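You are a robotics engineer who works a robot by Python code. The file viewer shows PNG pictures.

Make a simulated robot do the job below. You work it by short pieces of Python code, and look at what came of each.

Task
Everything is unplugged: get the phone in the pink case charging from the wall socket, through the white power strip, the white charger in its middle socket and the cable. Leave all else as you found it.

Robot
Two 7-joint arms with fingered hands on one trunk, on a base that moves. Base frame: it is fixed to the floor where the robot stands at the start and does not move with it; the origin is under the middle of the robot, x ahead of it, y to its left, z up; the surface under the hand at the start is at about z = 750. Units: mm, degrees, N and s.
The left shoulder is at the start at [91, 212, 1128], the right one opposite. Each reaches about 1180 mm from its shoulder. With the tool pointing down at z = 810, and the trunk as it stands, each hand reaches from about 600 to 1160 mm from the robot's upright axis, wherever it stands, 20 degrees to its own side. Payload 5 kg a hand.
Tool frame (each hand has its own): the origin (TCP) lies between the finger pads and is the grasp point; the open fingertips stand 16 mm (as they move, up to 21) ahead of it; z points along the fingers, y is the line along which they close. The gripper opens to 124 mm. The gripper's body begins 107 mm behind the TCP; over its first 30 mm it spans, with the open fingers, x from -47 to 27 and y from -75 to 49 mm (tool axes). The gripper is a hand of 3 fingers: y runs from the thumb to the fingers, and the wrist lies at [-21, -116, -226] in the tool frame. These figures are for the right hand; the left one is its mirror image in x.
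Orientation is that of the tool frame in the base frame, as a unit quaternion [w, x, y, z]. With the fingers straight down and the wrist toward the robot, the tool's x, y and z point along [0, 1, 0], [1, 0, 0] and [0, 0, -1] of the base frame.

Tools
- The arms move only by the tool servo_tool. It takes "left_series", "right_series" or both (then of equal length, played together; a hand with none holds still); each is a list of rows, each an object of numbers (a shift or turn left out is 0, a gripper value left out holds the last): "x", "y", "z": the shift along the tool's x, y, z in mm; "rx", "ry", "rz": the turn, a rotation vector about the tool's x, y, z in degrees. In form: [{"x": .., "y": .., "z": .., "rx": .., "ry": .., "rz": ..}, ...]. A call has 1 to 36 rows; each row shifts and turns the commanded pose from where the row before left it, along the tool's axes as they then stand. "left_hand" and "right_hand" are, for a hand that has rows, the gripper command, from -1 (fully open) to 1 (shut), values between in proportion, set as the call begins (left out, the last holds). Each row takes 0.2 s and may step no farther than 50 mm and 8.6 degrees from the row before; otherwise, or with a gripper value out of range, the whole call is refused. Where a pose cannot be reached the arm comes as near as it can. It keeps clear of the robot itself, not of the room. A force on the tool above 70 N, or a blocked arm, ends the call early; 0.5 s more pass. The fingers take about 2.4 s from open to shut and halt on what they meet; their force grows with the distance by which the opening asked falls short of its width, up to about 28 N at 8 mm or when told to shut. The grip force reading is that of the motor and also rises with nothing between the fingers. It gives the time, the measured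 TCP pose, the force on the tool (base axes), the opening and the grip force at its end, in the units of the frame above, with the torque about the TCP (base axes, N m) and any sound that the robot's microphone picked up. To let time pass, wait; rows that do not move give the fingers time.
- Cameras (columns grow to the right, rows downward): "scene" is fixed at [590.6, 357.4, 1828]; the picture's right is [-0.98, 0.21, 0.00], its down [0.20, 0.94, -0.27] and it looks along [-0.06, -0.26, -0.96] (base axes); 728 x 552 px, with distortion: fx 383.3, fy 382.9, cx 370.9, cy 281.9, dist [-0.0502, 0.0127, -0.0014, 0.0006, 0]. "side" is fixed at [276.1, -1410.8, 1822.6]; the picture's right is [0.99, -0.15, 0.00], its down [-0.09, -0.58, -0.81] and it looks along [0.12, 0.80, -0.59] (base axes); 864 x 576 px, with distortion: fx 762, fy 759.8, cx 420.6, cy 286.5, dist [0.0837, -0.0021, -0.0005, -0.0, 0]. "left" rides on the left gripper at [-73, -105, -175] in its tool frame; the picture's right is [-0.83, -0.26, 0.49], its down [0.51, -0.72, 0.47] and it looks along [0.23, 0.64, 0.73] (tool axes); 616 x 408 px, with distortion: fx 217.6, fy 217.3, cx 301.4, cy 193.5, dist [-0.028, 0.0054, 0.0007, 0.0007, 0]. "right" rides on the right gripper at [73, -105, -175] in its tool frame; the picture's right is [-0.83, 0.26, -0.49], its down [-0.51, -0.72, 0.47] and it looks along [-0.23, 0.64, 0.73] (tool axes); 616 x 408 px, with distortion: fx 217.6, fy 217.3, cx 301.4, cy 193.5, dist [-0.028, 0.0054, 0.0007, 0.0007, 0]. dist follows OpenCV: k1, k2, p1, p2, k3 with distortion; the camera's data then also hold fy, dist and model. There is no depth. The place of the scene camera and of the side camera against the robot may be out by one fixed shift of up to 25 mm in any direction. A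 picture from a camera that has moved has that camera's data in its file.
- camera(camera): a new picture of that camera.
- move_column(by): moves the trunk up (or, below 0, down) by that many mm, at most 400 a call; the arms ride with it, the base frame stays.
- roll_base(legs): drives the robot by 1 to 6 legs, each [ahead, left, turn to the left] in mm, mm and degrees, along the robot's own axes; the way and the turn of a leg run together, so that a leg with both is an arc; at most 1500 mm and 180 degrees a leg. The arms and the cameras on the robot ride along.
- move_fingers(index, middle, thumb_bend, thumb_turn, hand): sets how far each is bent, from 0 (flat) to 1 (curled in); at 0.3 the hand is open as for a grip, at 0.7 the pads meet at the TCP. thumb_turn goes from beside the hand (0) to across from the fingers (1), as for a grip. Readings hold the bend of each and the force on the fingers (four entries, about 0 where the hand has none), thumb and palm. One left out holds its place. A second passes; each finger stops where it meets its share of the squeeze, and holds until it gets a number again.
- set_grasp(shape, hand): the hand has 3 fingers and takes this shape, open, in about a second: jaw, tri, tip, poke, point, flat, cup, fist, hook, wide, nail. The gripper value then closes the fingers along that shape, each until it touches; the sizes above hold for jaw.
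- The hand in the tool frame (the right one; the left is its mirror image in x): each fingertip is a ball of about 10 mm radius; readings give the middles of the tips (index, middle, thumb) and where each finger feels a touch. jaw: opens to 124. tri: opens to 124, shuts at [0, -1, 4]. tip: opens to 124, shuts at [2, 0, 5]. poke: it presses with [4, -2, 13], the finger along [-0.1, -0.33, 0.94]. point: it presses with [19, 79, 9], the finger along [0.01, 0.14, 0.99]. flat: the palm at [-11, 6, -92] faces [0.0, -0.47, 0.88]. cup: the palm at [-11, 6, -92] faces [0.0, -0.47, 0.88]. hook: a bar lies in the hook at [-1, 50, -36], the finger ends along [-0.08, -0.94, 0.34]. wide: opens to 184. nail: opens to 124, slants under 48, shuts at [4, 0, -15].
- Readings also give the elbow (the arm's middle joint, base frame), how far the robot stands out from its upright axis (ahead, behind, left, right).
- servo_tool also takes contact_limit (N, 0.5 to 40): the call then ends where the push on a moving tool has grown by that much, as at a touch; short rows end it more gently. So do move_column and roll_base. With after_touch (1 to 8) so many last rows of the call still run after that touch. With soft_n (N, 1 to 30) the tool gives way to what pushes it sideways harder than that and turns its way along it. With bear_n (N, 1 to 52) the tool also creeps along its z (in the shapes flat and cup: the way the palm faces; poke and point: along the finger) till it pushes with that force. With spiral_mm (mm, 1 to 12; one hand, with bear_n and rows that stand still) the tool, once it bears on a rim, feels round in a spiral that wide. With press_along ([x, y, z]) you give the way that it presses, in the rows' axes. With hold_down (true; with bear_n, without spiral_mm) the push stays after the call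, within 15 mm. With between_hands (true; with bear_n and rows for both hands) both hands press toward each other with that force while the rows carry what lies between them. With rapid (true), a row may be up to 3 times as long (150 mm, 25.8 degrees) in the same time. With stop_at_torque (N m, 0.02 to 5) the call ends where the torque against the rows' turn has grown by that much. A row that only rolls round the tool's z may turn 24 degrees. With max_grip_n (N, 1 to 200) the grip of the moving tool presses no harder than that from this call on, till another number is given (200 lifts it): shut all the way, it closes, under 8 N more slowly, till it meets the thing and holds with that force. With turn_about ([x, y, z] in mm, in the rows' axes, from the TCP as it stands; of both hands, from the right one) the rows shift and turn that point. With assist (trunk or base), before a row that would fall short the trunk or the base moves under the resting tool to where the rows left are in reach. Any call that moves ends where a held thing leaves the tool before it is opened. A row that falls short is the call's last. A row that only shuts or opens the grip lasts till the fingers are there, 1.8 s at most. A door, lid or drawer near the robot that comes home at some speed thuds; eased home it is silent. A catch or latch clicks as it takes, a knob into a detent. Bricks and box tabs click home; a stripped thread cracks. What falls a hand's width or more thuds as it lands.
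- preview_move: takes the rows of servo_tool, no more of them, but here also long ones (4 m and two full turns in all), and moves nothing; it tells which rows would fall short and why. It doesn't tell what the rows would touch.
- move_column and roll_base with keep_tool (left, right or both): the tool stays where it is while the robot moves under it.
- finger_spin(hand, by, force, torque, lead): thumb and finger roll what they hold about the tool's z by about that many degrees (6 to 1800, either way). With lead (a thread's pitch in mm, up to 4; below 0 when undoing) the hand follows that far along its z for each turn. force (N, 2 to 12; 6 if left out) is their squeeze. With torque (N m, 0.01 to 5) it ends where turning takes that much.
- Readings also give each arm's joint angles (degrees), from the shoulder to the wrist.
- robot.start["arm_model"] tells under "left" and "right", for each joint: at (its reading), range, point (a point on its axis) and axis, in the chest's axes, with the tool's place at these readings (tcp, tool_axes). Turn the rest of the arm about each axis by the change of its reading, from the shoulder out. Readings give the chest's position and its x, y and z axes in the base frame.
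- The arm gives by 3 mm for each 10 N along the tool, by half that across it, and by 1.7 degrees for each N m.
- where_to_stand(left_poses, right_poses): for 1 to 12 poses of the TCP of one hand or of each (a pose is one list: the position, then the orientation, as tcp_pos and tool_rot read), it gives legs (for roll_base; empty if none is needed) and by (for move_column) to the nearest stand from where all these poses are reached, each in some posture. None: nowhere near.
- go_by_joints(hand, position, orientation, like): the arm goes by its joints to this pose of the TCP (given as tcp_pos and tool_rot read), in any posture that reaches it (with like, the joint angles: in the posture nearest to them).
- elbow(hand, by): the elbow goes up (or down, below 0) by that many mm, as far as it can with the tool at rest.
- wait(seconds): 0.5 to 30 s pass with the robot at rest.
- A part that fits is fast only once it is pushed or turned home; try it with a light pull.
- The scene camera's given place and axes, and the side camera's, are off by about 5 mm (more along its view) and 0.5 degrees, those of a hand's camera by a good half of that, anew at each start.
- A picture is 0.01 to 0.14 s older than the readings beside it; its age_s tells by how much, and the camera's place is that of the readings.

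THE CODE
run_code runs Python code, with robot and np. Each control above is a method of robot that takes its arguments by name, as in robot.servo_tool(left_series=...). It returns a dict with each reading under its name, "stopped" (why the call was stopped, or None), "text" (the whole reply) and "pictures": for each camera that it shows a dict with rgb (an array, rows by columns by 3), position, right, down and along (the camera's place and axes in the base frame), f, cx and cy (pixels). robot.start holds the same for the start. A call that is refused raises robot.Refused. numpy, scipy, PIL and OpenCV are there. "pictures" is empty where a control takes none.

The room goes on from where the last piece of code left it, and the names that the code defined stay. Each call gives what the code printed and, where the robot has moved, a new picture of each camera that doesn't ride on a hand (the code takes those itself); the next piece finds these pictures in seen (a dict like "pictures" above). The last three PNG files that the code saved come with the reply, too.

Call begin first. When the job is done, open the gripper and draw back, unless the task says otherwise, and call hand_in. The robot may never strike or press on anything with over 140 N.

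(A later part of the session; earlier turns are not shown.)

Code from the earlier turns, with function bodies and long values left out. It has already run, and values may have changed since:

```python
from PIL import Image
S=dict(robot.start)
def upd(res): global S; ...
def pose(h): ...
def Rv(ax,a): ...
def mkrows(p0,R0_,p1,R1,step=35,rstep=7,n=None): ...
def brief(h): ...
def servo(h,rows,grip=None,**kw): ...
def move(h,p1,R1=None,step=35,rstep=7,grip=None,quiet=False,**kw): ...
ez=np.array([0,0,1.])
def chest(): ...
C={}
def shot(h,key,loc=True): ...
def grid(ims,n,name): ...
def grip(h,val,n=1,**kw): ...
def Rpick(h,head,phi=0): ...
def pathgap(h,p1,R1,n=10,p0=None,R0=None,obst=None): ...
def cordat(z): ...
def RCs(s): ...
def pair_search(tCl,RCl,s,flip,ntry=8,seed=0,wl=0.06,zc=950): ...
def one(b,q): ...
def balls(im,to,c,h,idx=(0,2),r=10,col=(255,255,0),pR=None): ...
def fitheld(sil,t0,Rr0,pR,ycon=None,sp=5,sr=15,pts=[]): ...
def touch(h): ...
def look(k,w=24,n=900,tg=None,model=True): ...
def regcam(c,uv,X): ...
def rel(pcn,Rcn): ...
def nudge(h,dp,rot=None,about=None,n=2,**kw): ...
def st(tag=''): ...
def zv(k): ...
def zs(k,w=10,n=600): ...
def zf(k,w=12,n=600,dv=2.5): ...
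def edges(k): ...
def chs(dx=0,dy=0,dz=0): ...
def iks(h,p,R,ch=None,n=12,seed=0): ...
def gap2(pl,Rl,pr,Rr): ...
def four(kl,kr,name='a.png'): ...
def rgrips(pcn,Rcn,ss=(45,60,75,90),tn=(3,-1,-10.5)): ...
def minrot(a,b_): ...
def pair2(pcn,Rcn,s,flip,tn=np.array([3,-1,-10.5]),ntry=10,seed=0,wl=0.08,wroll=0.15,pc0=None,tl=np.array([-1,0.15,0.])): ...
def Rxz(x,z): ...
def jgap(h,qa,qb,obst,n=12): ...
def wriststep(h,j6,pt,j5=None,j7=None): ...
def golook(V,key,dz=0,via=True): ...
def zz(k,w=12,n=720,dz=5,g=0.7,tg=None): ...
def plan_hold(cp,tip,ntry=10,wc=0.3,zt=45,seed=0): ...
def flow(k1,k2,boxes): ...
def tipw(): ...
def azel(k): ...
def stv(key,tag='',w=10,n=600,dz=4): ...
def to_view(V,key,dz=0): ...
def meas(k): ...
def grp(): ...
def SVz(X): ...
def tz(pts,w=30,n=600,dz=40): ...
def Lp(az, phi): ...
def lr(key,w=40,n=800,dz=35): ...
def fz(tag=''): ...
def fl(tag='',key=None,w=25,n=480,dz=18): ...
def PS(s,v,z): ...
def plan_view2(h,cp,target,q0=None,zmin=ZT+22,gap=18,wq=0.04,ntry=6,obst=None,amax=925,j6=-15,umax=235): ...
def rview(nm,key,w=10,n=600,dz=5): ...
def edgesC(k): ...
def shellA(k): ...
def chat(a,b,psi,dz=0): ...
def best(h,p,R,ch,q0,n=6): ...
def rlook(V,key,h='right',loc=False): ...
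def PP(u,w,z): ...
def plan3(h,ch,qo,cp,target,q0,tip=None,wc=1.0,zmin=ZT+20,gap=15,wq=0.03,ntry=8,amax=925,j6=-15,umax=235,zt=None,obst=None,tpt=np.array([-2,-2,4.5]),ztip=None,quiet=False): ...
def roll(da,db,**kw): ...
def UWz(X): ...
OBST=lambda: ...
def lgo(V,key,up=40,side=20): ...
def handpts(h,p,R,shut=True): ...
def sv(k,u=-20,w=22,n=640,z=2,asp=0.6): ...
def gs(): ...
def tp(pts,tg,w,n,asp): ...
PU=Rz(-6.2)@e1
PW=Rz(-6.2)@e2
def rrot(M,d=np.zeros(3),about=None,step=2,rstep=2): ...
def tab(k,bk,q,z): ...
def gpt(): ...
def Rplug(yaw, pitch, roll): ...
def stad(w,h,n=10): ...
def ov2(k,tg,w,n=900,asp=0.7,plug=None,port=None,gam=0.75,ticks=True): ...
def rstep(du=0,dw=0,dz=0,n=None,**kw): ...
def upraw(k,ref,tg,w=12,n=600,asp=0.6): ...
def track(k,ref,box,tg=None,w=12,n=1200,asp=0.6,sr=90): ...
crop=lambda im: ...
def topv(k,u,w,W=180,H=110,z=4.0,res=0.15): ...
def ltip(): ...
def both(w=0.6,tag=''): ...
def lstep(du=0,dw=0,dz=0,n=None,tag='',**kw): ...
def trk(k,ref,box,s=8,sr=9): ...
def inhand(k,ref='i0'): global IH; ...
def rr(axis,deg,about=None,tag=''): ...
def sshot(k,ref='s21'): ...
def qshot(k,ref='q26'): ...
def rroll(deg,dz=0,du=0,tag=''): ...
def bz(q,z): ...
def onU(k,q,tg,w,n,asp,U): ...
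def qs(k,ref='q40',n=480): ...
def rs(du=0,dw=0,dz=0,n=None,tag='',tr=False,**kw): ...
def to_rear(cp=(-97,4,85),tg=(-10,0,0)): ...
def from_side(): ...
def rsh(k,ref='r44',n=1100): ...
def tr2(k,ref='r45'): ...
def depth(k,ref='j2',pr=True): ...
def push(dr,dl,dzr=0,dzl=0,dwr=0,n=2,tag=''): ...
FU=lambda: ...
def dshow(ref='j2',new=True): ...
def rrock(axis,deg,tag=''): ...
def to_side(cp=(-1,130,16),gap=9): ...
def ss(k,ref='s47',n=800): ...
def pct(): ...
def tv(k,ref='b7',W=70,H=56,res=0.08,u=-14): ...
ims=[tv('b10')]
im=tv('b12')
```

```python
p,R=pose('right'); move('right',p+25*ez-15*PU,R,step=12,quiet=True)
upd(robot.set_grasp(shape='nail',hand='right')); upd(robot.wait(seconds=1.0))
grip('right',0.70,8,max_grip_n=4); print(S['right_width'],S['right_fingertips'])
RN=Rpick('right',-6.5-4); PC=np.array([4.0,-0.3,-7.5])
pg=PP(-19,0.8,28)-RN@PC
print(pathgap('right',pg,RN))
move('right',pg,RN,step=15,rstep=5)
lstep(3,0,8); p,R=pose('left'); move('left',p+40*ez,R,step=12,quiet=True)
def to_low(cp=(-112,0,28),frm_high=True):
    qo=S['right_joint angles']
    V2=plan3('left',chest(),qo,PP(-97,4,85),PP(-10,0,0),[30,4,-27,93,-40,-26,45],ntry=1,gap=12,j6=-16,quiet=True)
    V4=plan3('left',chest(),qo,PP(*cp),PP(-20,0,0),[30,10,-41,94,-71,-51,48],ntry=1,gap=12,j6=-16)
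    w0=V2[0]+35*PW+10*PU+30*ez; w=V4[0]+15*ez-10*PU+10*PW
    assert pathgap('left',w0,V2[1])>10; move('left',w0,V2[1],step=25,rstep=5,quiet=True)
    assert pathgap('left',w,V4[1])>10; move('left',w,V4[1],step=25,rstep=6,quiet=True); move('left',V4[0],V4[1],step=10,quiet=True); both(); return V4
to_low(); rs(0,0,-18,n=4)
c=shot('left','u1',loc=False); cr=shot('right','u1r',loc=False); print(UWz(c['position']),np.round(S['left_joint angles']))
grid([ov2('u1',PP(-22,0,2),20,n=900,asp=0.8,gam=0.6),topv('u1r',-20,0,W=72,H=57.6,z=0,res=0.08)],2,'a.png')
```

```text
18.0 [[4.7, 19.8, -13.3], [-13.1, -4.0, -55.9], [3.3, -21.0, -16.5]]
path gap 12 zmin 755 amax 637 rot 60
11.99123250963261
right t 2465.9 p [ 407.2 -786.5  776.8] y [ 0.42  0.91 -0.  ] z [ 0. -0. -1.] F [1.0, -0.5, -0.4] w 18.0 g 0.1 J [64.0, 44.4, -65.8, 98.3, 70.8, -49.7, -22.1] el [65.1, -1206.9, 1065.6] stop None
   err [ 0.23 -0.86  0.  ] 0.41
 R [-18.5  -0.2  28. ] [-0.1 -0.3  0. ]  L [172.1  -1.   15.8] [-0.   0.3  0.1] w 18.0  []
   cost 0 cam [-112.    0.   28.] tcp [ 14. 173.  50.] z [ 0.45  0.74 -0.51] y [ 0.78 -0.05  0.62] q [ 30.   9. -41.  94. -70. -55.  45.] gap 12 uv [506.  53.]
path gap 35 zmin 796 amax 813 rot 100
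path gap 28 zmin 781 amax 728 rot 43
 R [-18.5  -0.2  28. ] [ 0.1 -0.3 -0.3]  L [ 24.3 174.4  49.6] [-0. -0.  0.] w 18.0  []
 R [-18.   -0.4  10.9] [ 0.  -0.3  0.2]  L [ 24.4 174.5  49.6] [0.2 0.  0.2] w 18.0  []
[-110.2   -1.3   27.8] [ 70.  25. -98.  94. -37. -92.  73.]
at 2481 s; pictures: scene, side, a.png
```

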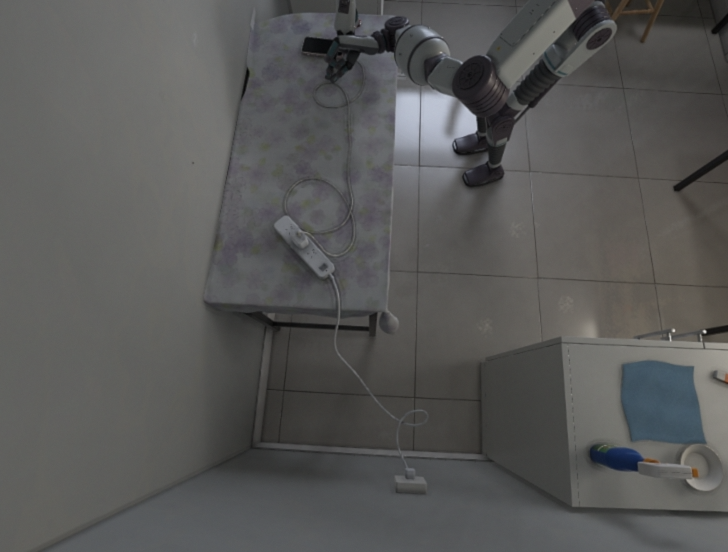

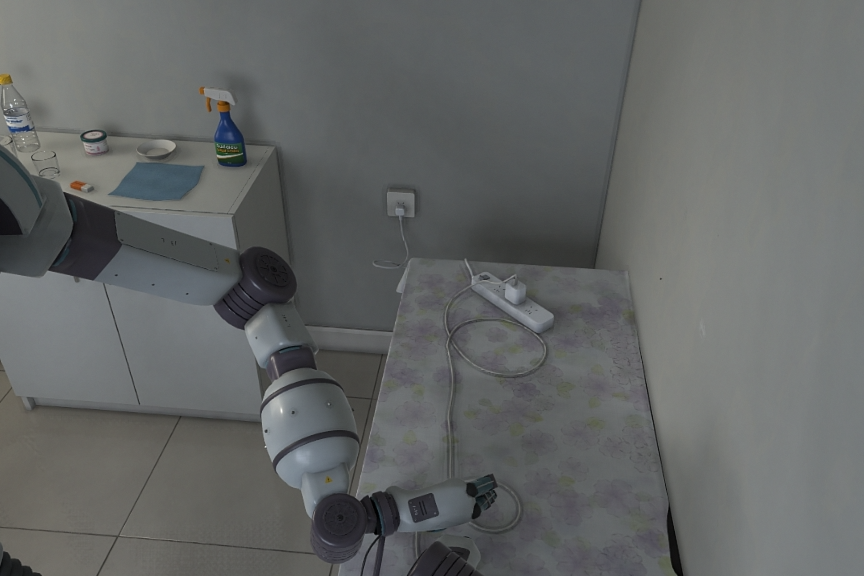

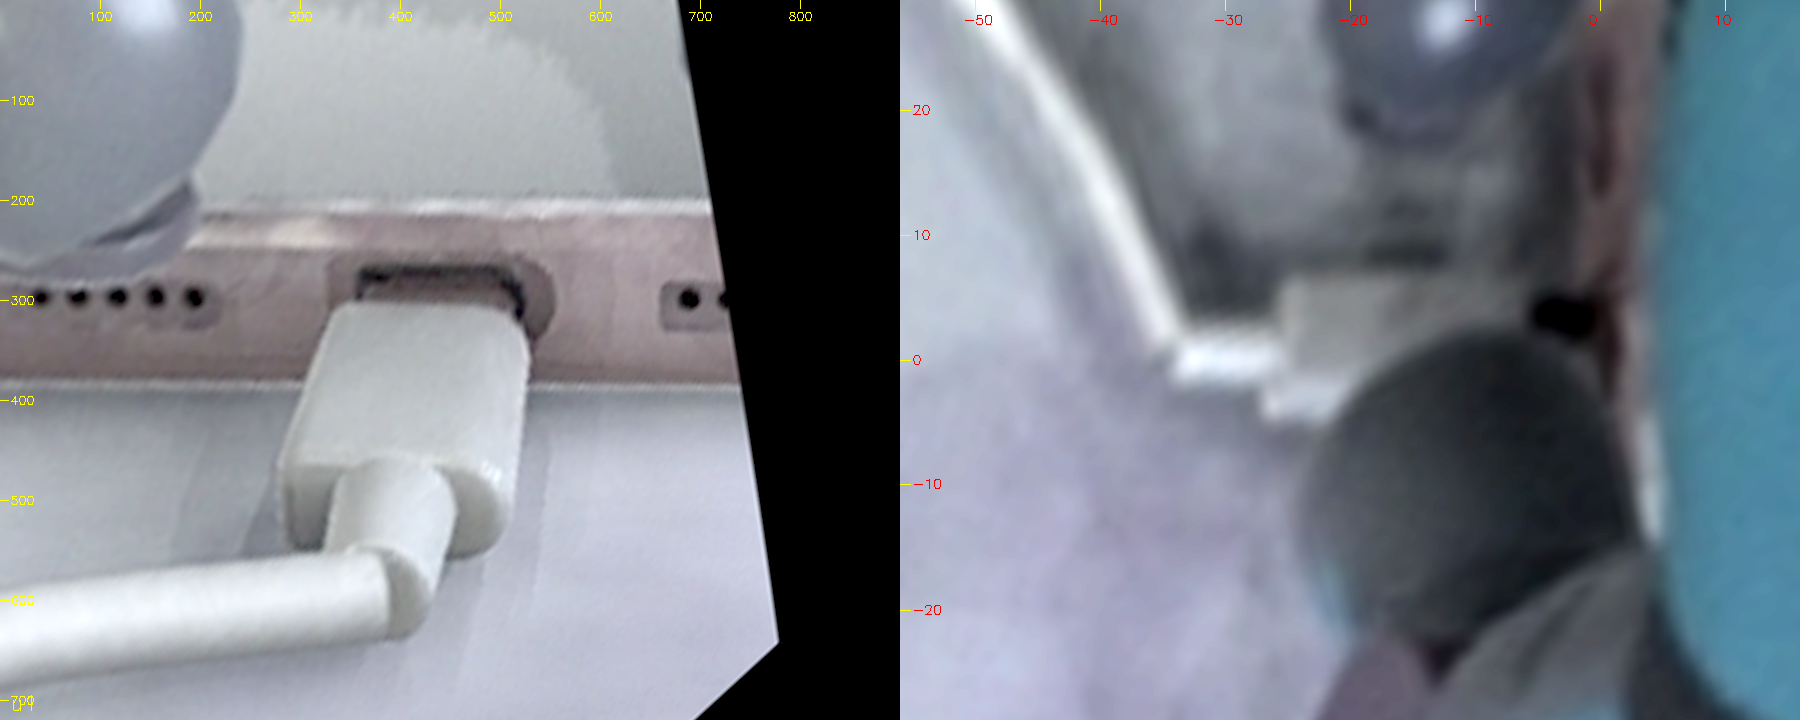

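```python
t=UWz(pct()); rs(-19.3-t[0],3.0-t[1],0); rs(0,0,-9,n=4)
for i in range(8):
    rs(0,0,-1.0)
    if S['right_mean force'][2]>0.9: break
def us(k,ref='u1',n=900,w=16):
    c=shot('left',k,loc=False); C[k]=dict(C[ref],rgb=c['rgb']); return ov2(k,PP(-22,1.5,0),w,n=n,asp=0.7,gam=0.6)
im=us('u2'); shot('right','u2r',loc=False); print(touch('right'))
grid([im,topv('u2r',-20,0,W=72,H=50.4,z=-2,res=0.08)],2,'a.png')
```

```text
R [-19.7   2.4  10.7] [-0.2 -0.1  0.1]  L [ 24.4 174.5  49.6] [ 0.8 -0.  -0. ] w 18.0  []
 R [-18.7   3.7   1.8] [-0.   0.3 -0.2]  L [ 24.4 174.5  49.6] [-0.2  0.3  0.1] w 18.0  []
 R [-19.    2.7   0.4] [-0.1  0.1  0.2]  L [ 24.4 174.5  49.6] [0.1 0.3 0. ] w 18.0  []
 R [-19.9   3.6  -0. ] [-0.1 -0.1 -0.3]  L [ 24.4 174.5  49.6] [-0.   0.1 -0. ] w 18.0  []
 R [-19.8   3.5  -0. ] [-0.1 -0.  -0.1]  L [ 24.4 174.5  49.6] [0.1 0.1 0.1] w 18.0  []
 R [-18.3   1.6  -2.4] [0.3 0.4 0.2]  L [ 24.4 174.5  49.6] [ 0.1 -0.4  0.2] w 18.0  []
 R [-20.9   4.4  -3.1] [ 0.4  0.2 -0. ]  L [ 24.4 174.5  49.6] [ 0.2  0.3 -0. ] w 18.0  []
 R [-19.8   3.7  -3.6] [ 0.3 -0.1  1.2]  L [ 24.3 174.4  49.5] [ 0.2  0.2 -0.2] w 18.8  []
[]
at 2496 s; pictures: scene, side, a.png
```

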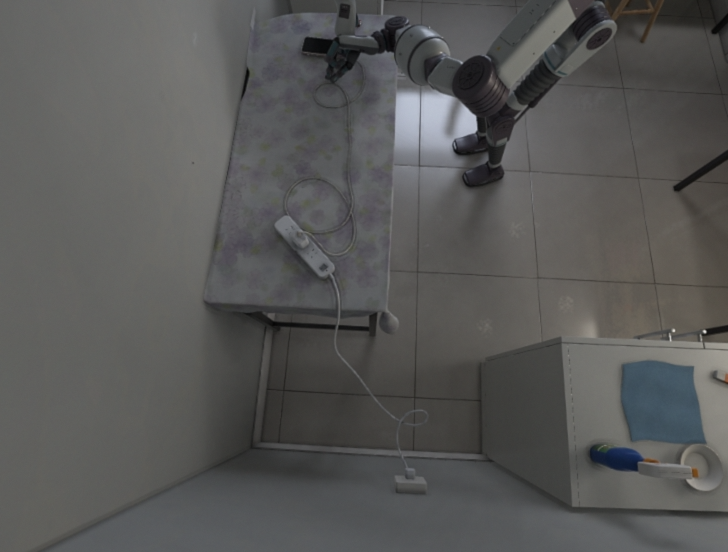

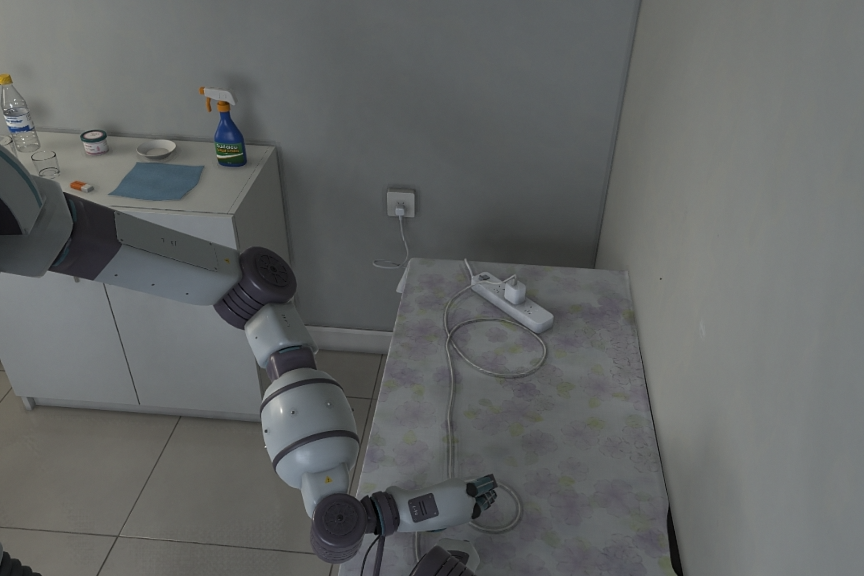

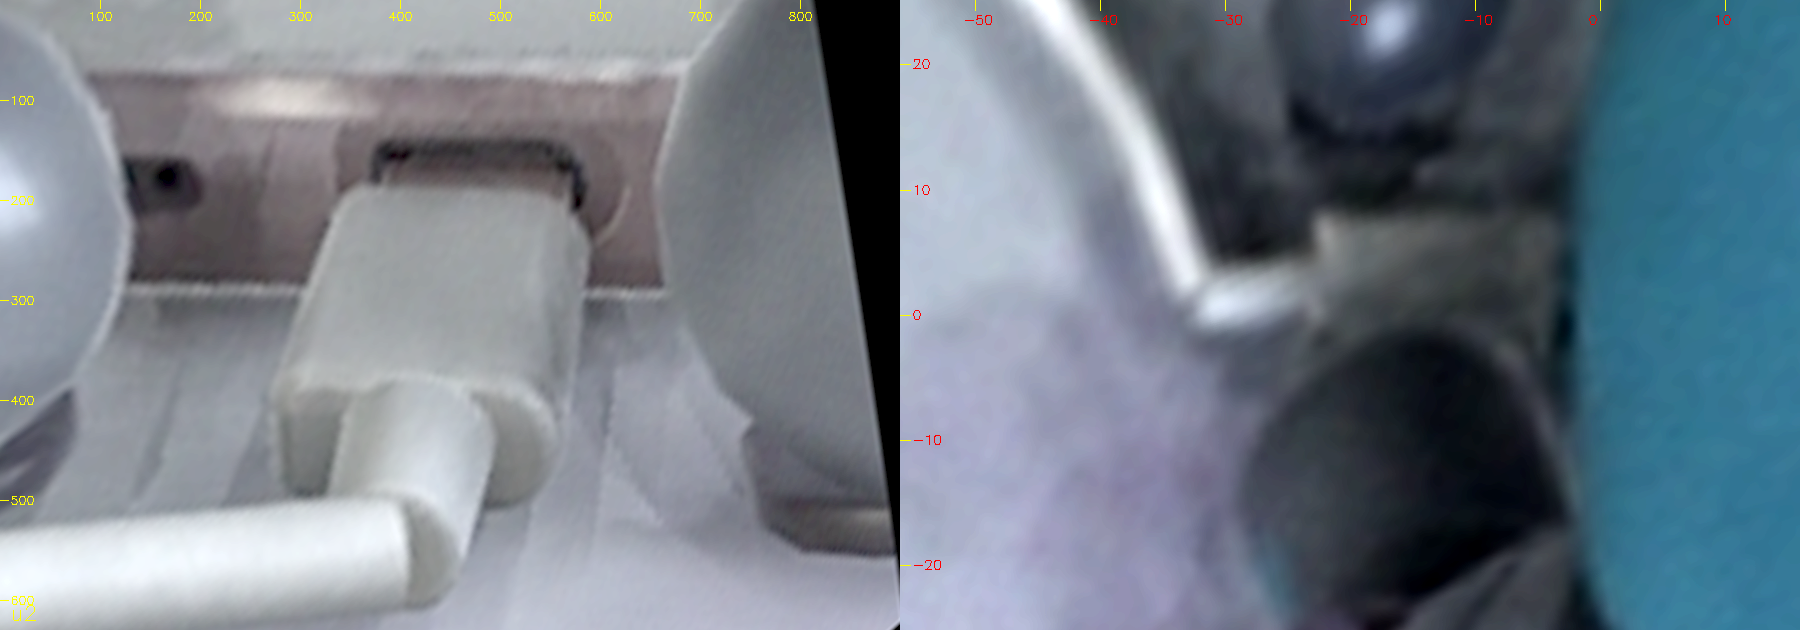

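```python
rrot(Rv(PU,-1.0),d=1.8*ez,about=pct(),step=1,rstep=1); both(); ims=[us('u3',n=700)]
grip('right',0.86,5,max_grip_n=3); both(); ims.append(us('u4',n=700))
grip('right',1.0,6,max_grip_n=3); both(); gs(); ims.append(us('u5',n=700))
grip('right',1.0,4,max_grip_n=6); both(); gs(); ims.append(us('u6',n=700))
grid(ims,2,'a.png')
```

```text
R [-19.7   2.5  -1.9] [-0.1 -0.2  0.9]  L [ 24.4 174.4  49.6] [ 0.2 -0.1  0. ] w 19.1  []
 R [-19.6   2.6  -2. ] [0.2 0.1 0.1]  L [ 24.4 174.4  49.6] [ 0.1 -0.1 -0.4] w 9.4  []
 R [-19.8   2.6  -1.8] [-0.5 -0.1  0.4]  L [ 24.3 174.5  49.6] [ 0.1 -0.1  0.1] w 2.7  []
  grip 4.8 4.2 3.2 [6.5, 11.2, -14.0] [3.2, -12.6, -16.3] ['right_touch: [[1.2, 4.6, -6.6], -, [1.3, -5.9, -7.5]]']
 R [-19.7   2.6  -1.7] [-0.1  0.3  0.6]  L [ 24.3 174.5  49.6] [ 0.2 -0.   0.6] w 1.9  []
  grip 6.4 5.6 5.9 [6.5, 11.2, -14.0] [3.2, -12.6, -16.3] ['right_touch: [[2.9, 2.7, -6.4], -, [1.5, -6.2, -7.2]]']
at 2508 s; pictures: scene, side, a.png
```

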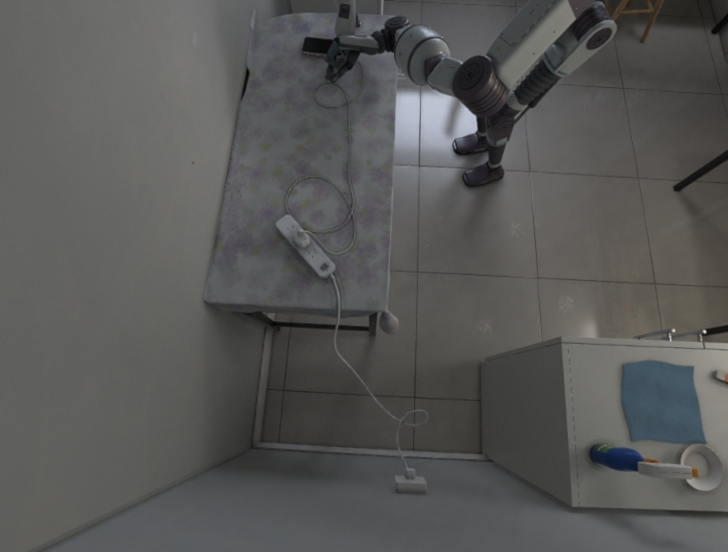

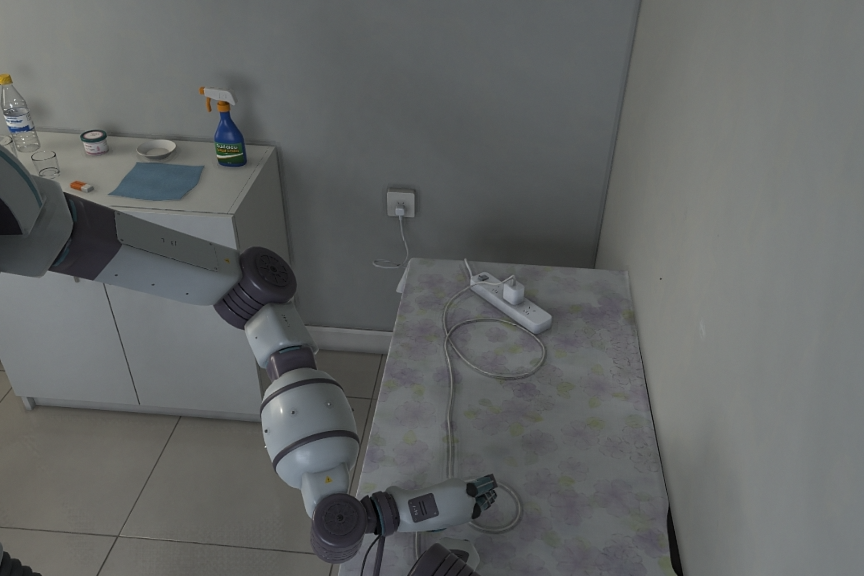

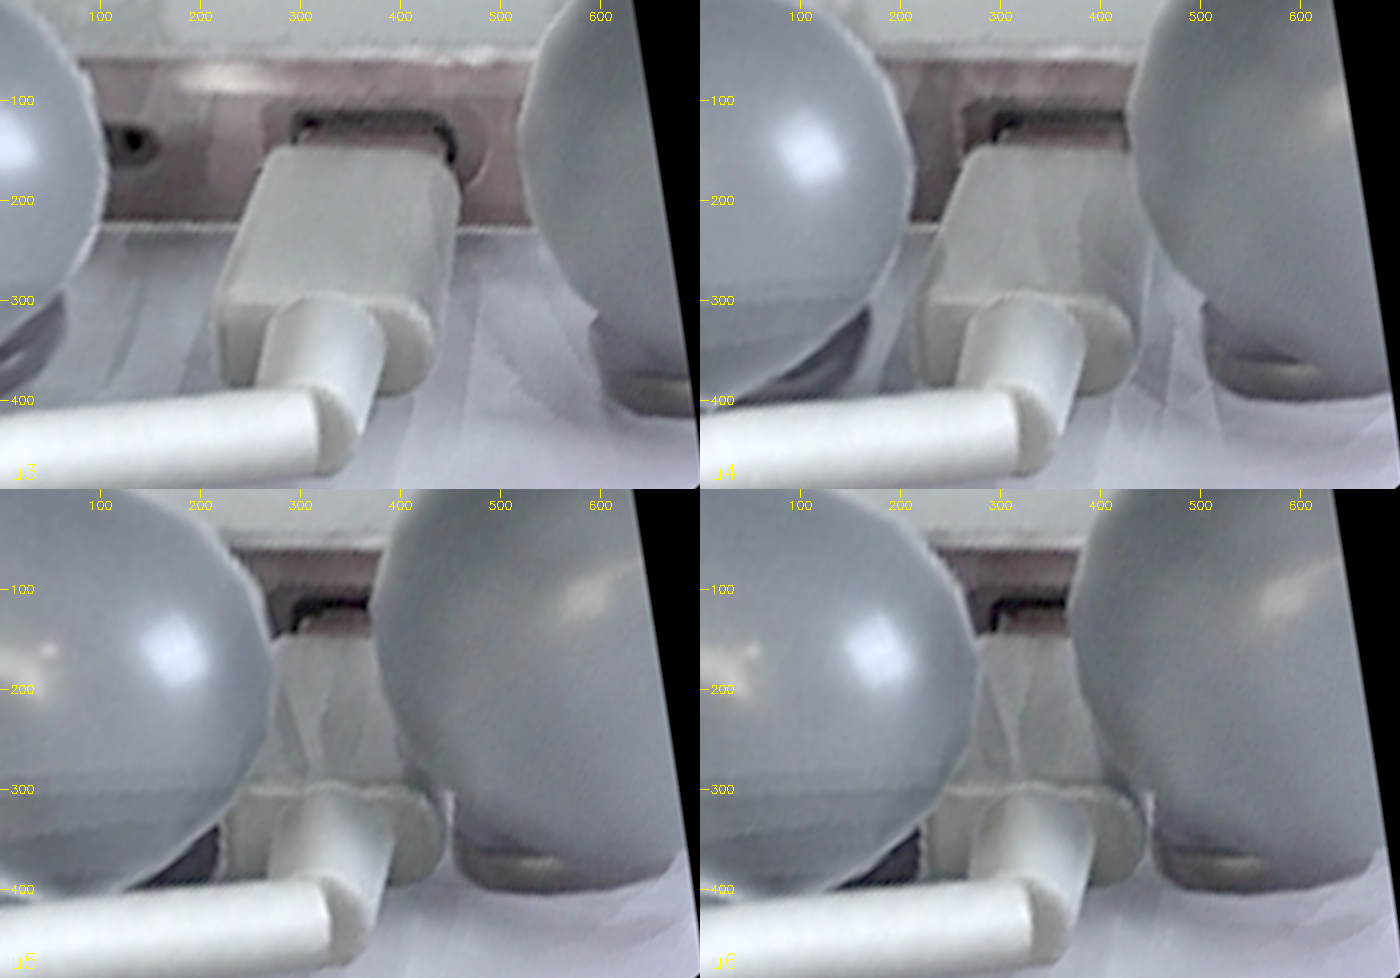

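```python
GP=np.array([2.2,-1.5,-7.0]); mouth=PP(0.5,1.0,0)
rrot(Rv(ez,3)@Rv(PW,2),d=1.3*ez,about=mouth,step=1,rstep=1); both(); gs()
Image.fromarray(us('u7',n=1100,w=12)).save('a.png')
```

```text
R [-19.4   1.3   0.4] [-0.3 -0.  -1.3]  L [ 24.4 174.5  49.6] [-0.3  0.   0. ] w 1.1  []
  grip 6.6 5.7 6.1 [6.5, 11.2, -14.0] [3.2, -12.6, -16.3] ['right_touch: [[2.5, 3.7, -7.2], -, [1.1, -6.2, -7.2]]']
at 2512 s; pictures: scene, side, a.png
```

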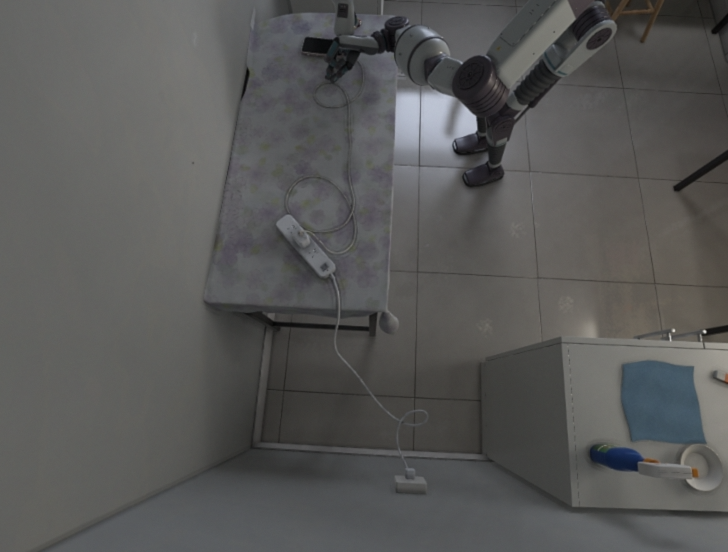

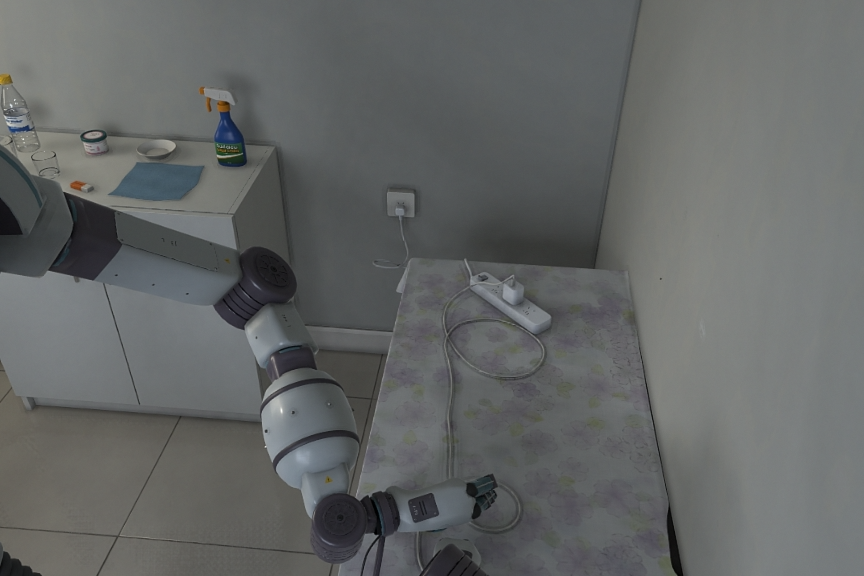

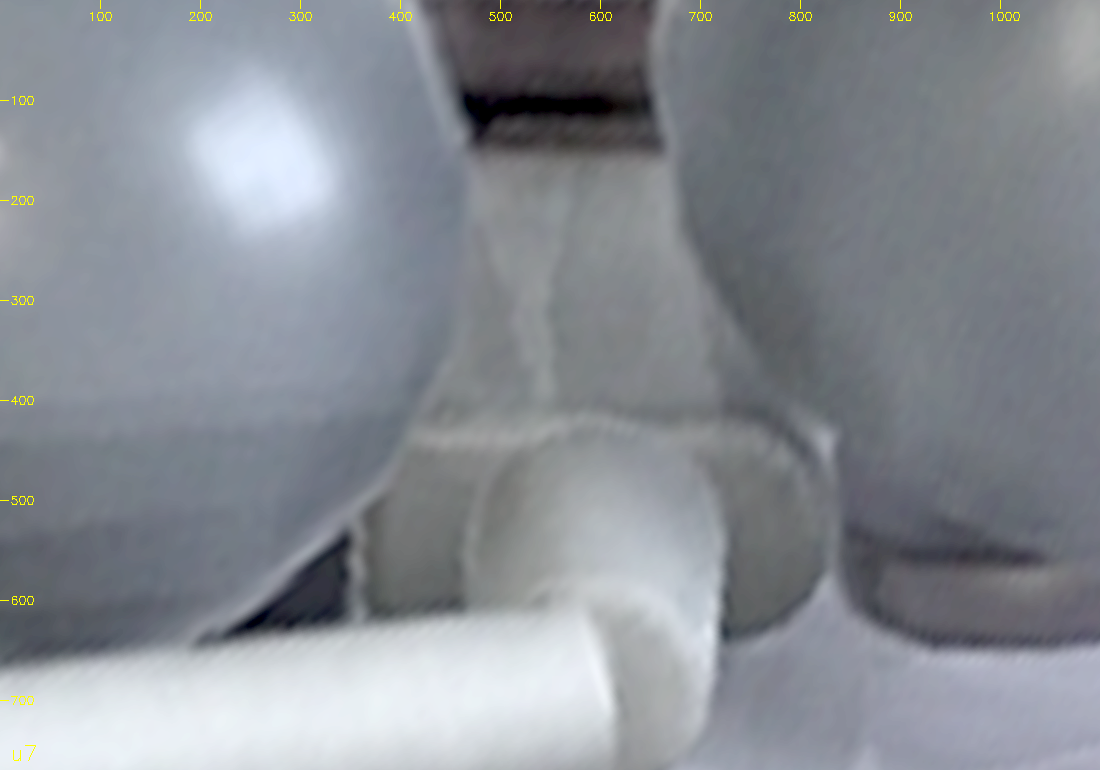

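```python
rrot(Rv(PW,4.5),d=-0.6*ez,about=mouth,step=1,rstep=1); both(); gs(); ims=[us('u8',n=900,w=12)]
grip('right',1.0,4,max_grip_n=13); both(); gs(); ims.append(us('u9',n=900,w=12))
grid(ims,2,'a.png')
```

```text
R [-19.5   2.6  -0.3] [ 0.2  0.2 -0.7]  L [ 24.4 174.5  49.5] [-0.2 -0.2  0.1] w 1.1  []
  grip 6.6 5.7 6.2 [6.5, 11.2, -14.0] [3.2, -12.6, -16.3] ['right_touch: [[1.9, 4.0, -7.2], -, [0.6, -6.6, -7.7]]']
 R [-19.6   2.6  -0.4] [ 0.2 -0.2 -0.4]  L [ 24.4 174.5  49.6] [0.2 0.2 0. ] w 1.0  []
  grip 12.0 10.7 13.4 [7.7, 10.9, -14.5] [3.2, -12.6, -16.3] ['right_touch: [[1.7, 4.2, -6.7], -, [2.3, -4.5, -6.7]]']
at 2519 s; pictures: scene, side, a.png
```

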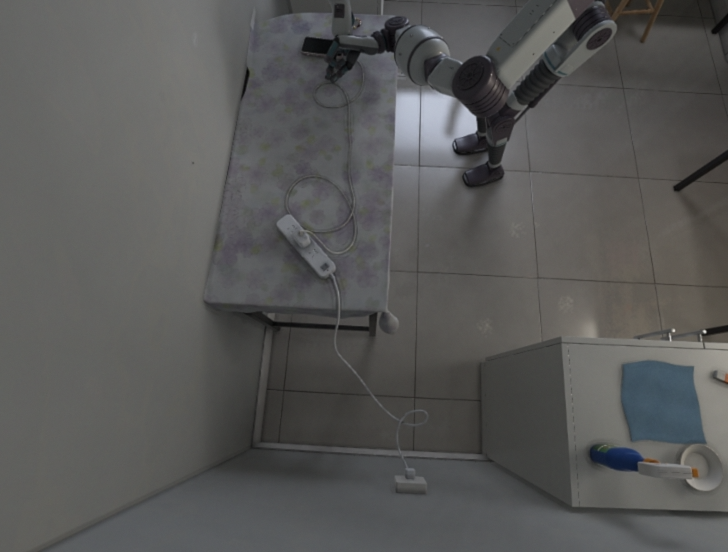

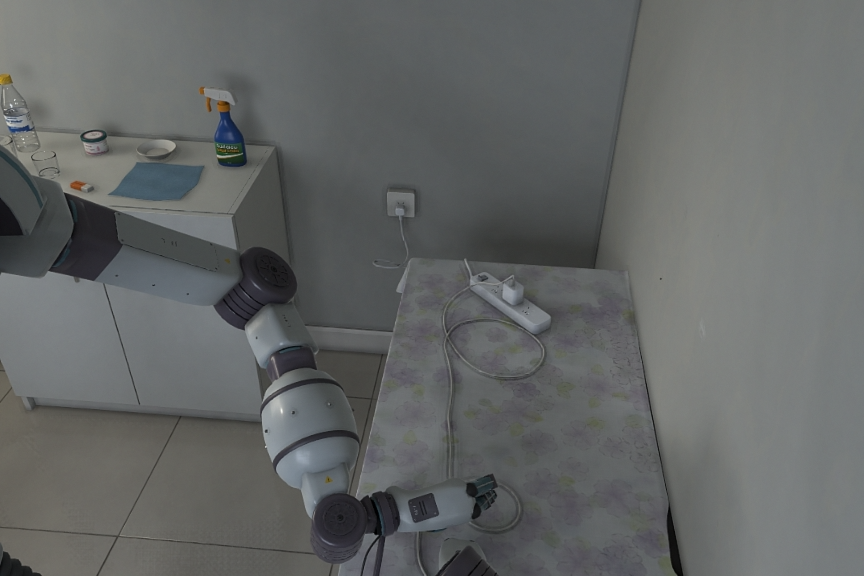

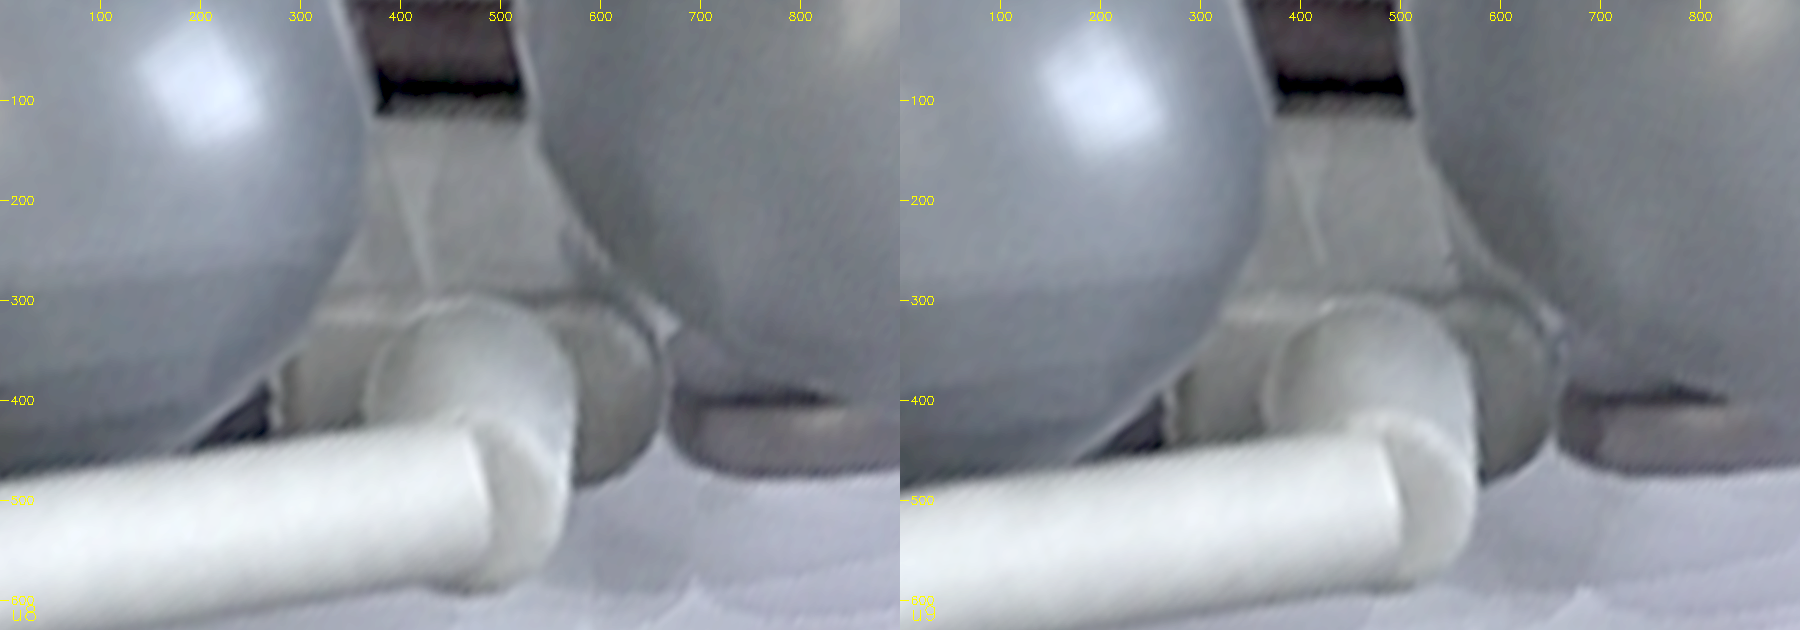

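```python
grip('right',1.0,4,max_grip_n=17); both(); gs(); ims=[us('u10',n=900,w=12)]
if S['right_width']>0.2:
    grip('right',1.0,4,max_grip_n=21); both(); gs()
ims.append(us('u11',n=900,w=12))
grid(ims,2,'a.png')
```

```text
R [-19.5   2.6  -0.3] [ 0.3 -0.2  0. ]  L [ 24.4 174.4  49.5] [ 0.5  0.2 -0.5] w 0.2  []
  grip 16.3 14.6 16.9 [7.0, 11.4, -12.8] [1.9, -12.3, -16.5] ['right_touch: [[3.4, 3.9, -7.7], -, [3.0, -5.0, -6.6]]']
at 2524 s; pictures: scene, side, a.png
```

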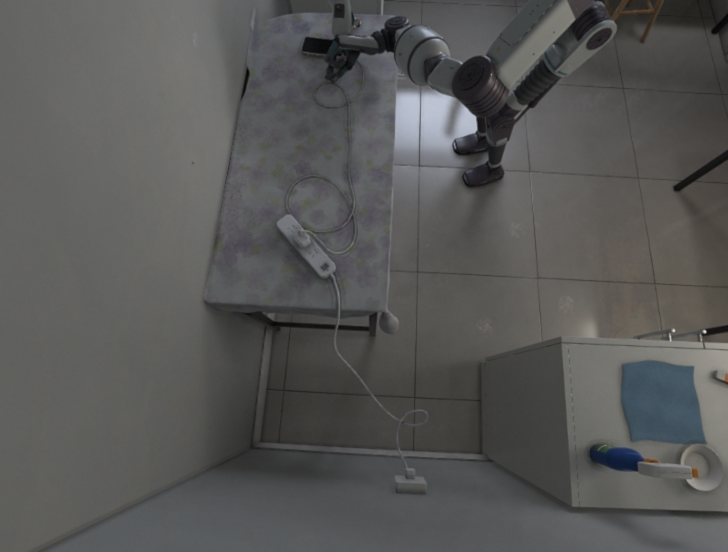

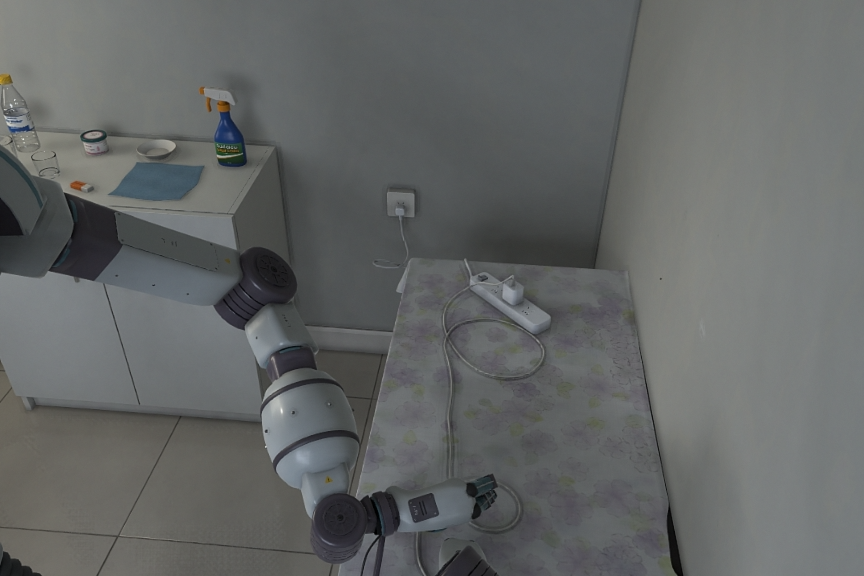

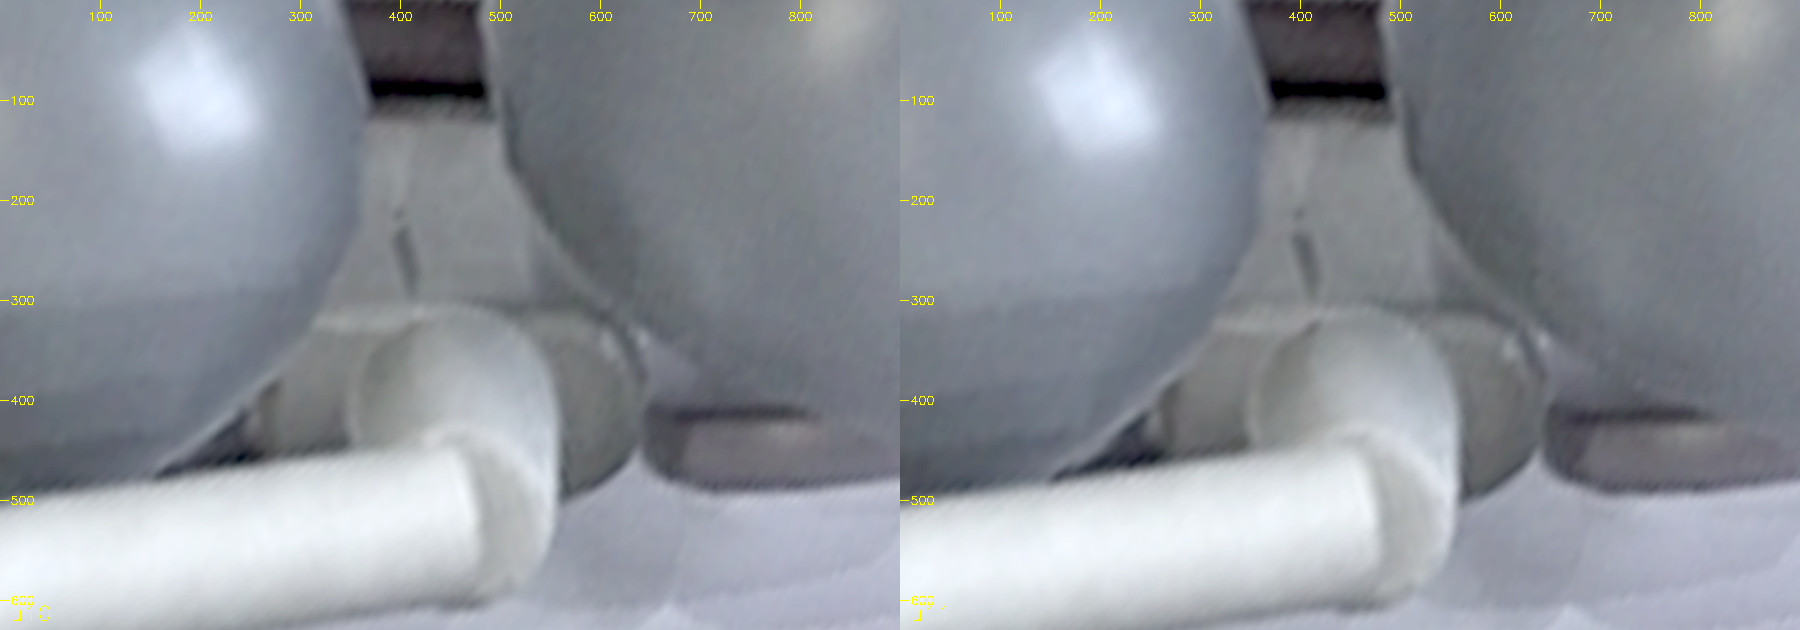

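```python
grip('right',1.0,4,max_grip_n=21); both(); gs(); ims=[us('u12',n=900,w=12)]
grip('right',1.0,3,max_grip_n=13); both(); gs(); ims.append(us('u13',n=900,w=12))
grid(ims,2,'a.png')
```

```text
R [-19.8   2.6   0.4] [-0.4  0.2  0.2]  L [ 24.3 174.5  49.6] [ 0.1 -0.1  0.1] w 0.0  []
  grip 24.9 17.8 17.1 [7.0, 9.2, -13.8] [1.4, -11.8, -15.3] ['right_touch: [[4.2, 2.9, -8.9], -, [2.7, -5.7, -6.0]]']
 R [-19.6   2.6   0.4] [0.3 0.4 0.2]  L [ 24.4 174.5  49.6] [-0.1 -0.   0. ] w 0.0  []
  grip 21.8 13.5 12.5 [7.0, 9.2, -13.8] [1.4, -11.8, -15.3] ['right_touch: [[4.2, 2.8, -8.1], -, [3.3, -6.0, -5.8]]']
at 2531 s; pictures: scene, side, a.png
```

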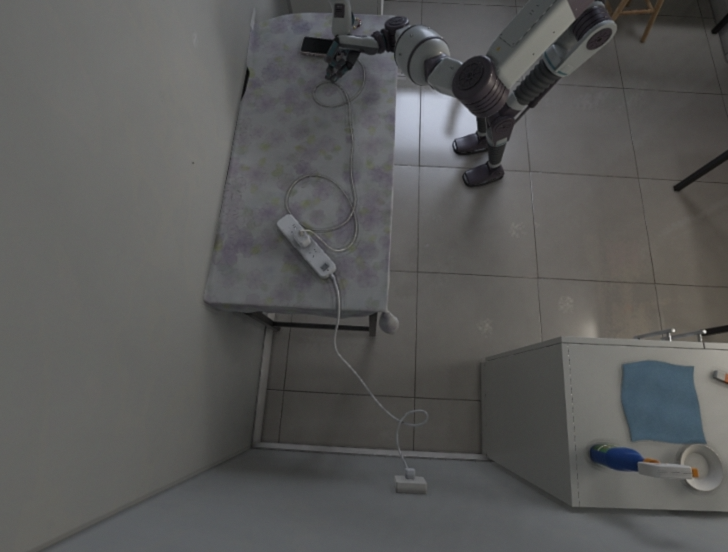

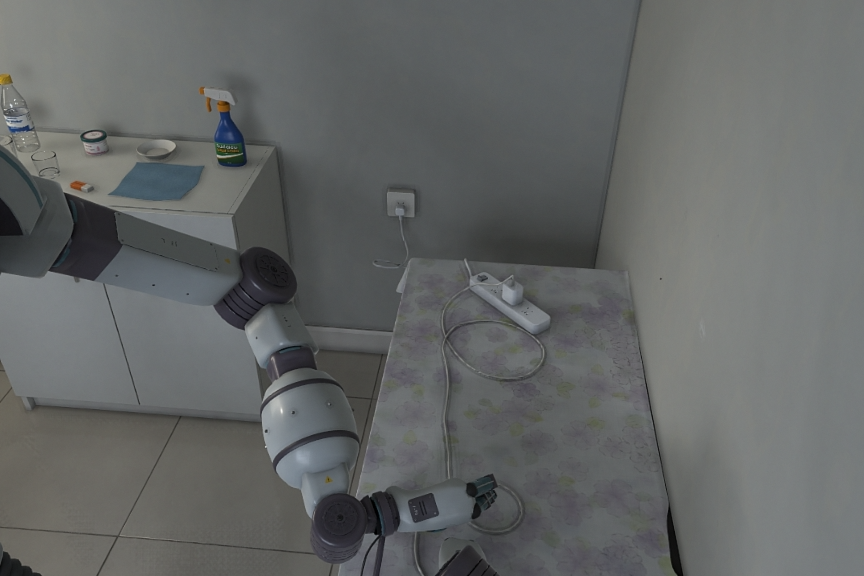

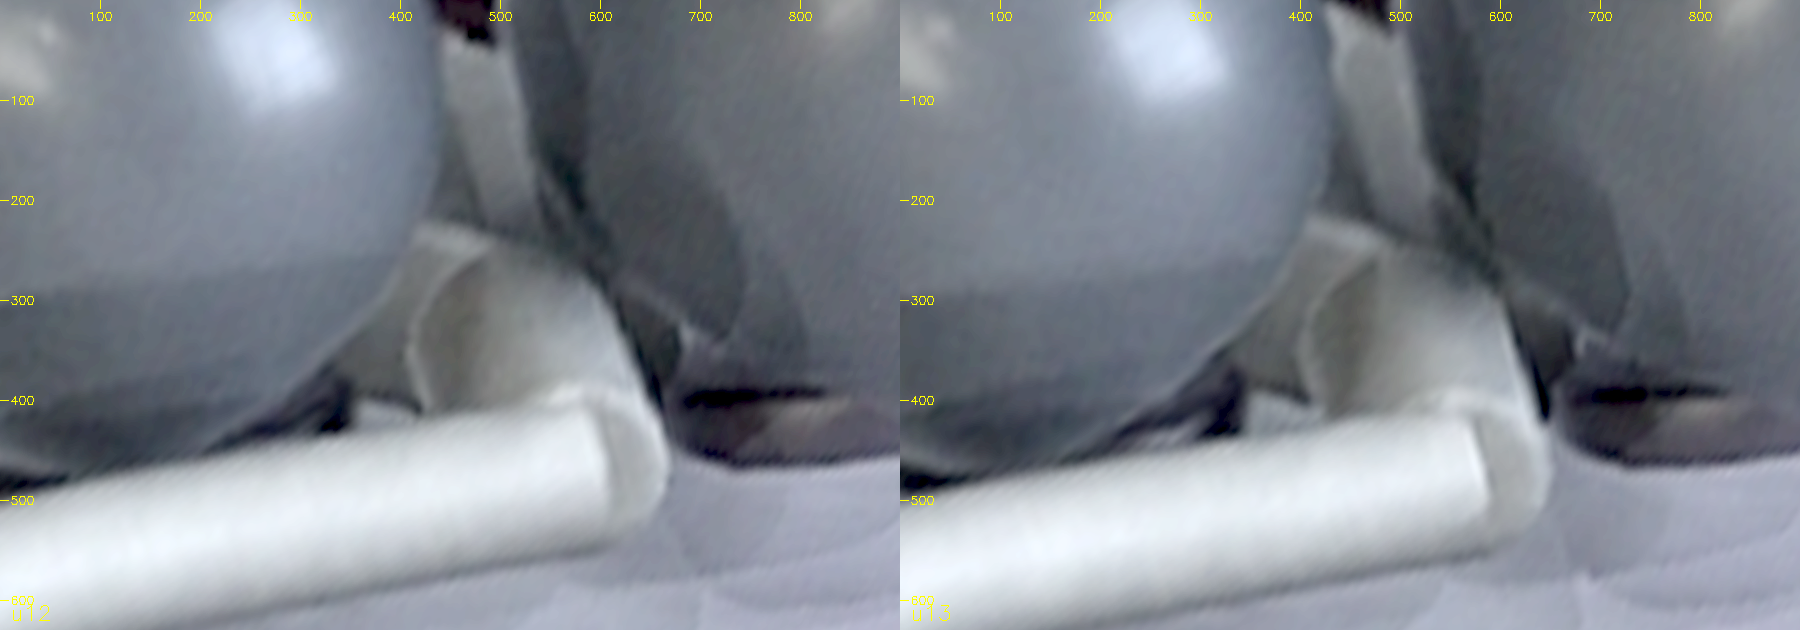

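```python
grip('right',1.0,3,max_grip_n=5)
rs(-12,0,1.0,n=6)
p,R=pose('right'); R1=Rv(PU,1.0)@Rpick('right',-6.5-5)
rrot(R1@R.T); both()
p,R=pose('right')
servo('right',mkrows(np.zeros(3),R,-8*ez,R,1.0,2),contact_limit=2); brief('right')
servo('right',[{'x':0.0}]*3,bear_n=2); brief('right')
grip('right',0.73,4); both(); 
c=shot('left','u14',loc=False); cr=shot('right','u14r',loc=False)
grid([ov2('u14',PP(-25,1,0),22,n=900,asp=0.7,gam=0.6),topv('u14r',-25,0,W=72,H=50.4,z=-4,res=0.08)],2,'a.png')
Image.fromarray(topv('u14r',70,-10,W=220,H=110,z=4,res=0.2)).save('b.png')
```

```text
R [-31.2   1.6   3.2] [-0.2 -0.2  0. ]  L [ 24.4 174.4  49.6] [-0.1 -0.   0.1] w 0.0  []
 R [-31.6   1.9   1.1] [ 0.1 -0.1 -0.1]  L [ 24.4 174.5  49.6] [0.  0.3 0.3] w 0.0  []
right t 2540.2 p [ 395.6 -780.1  747.2] y [0.43 0.9  0.03] z [ 0.01  0.03 -1.  ] F [-0.5, 0.3, 0.2] w 0.0 g 4.3 J [61.7, 44.0, -66.5, 97.5, 69.9, -45.8, -22.4] el [53.5, -1202.7, 1050.8] stop stopped in row 6 (right hand): the force on the tool changed by as much as was asked; the commanded pose now lies on the row's line, as far along as the tool got
right t 2541.1 p [ 395.7 -780.1  747. ] y [0.43 0.9  0.03] z [ 0.01  0.03 -1.  ] F [0.9, -0.1, 2.6] w 0.0 g 4.7 J [61.7, 44.0, -66.5, 97.4, 69.9, -45.8, -22.4] el [53.5, -1202.7, 1050.8] stop None
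 R [-31.3   1.5  -3.5] [-0.3 -0.4  0.7]  L [ 24.3 174.5  49.6] [ 0.4 -0.3  0.2] w 16.1  []
at 2544 s; pictures: scene, side, a.png, b.png
```

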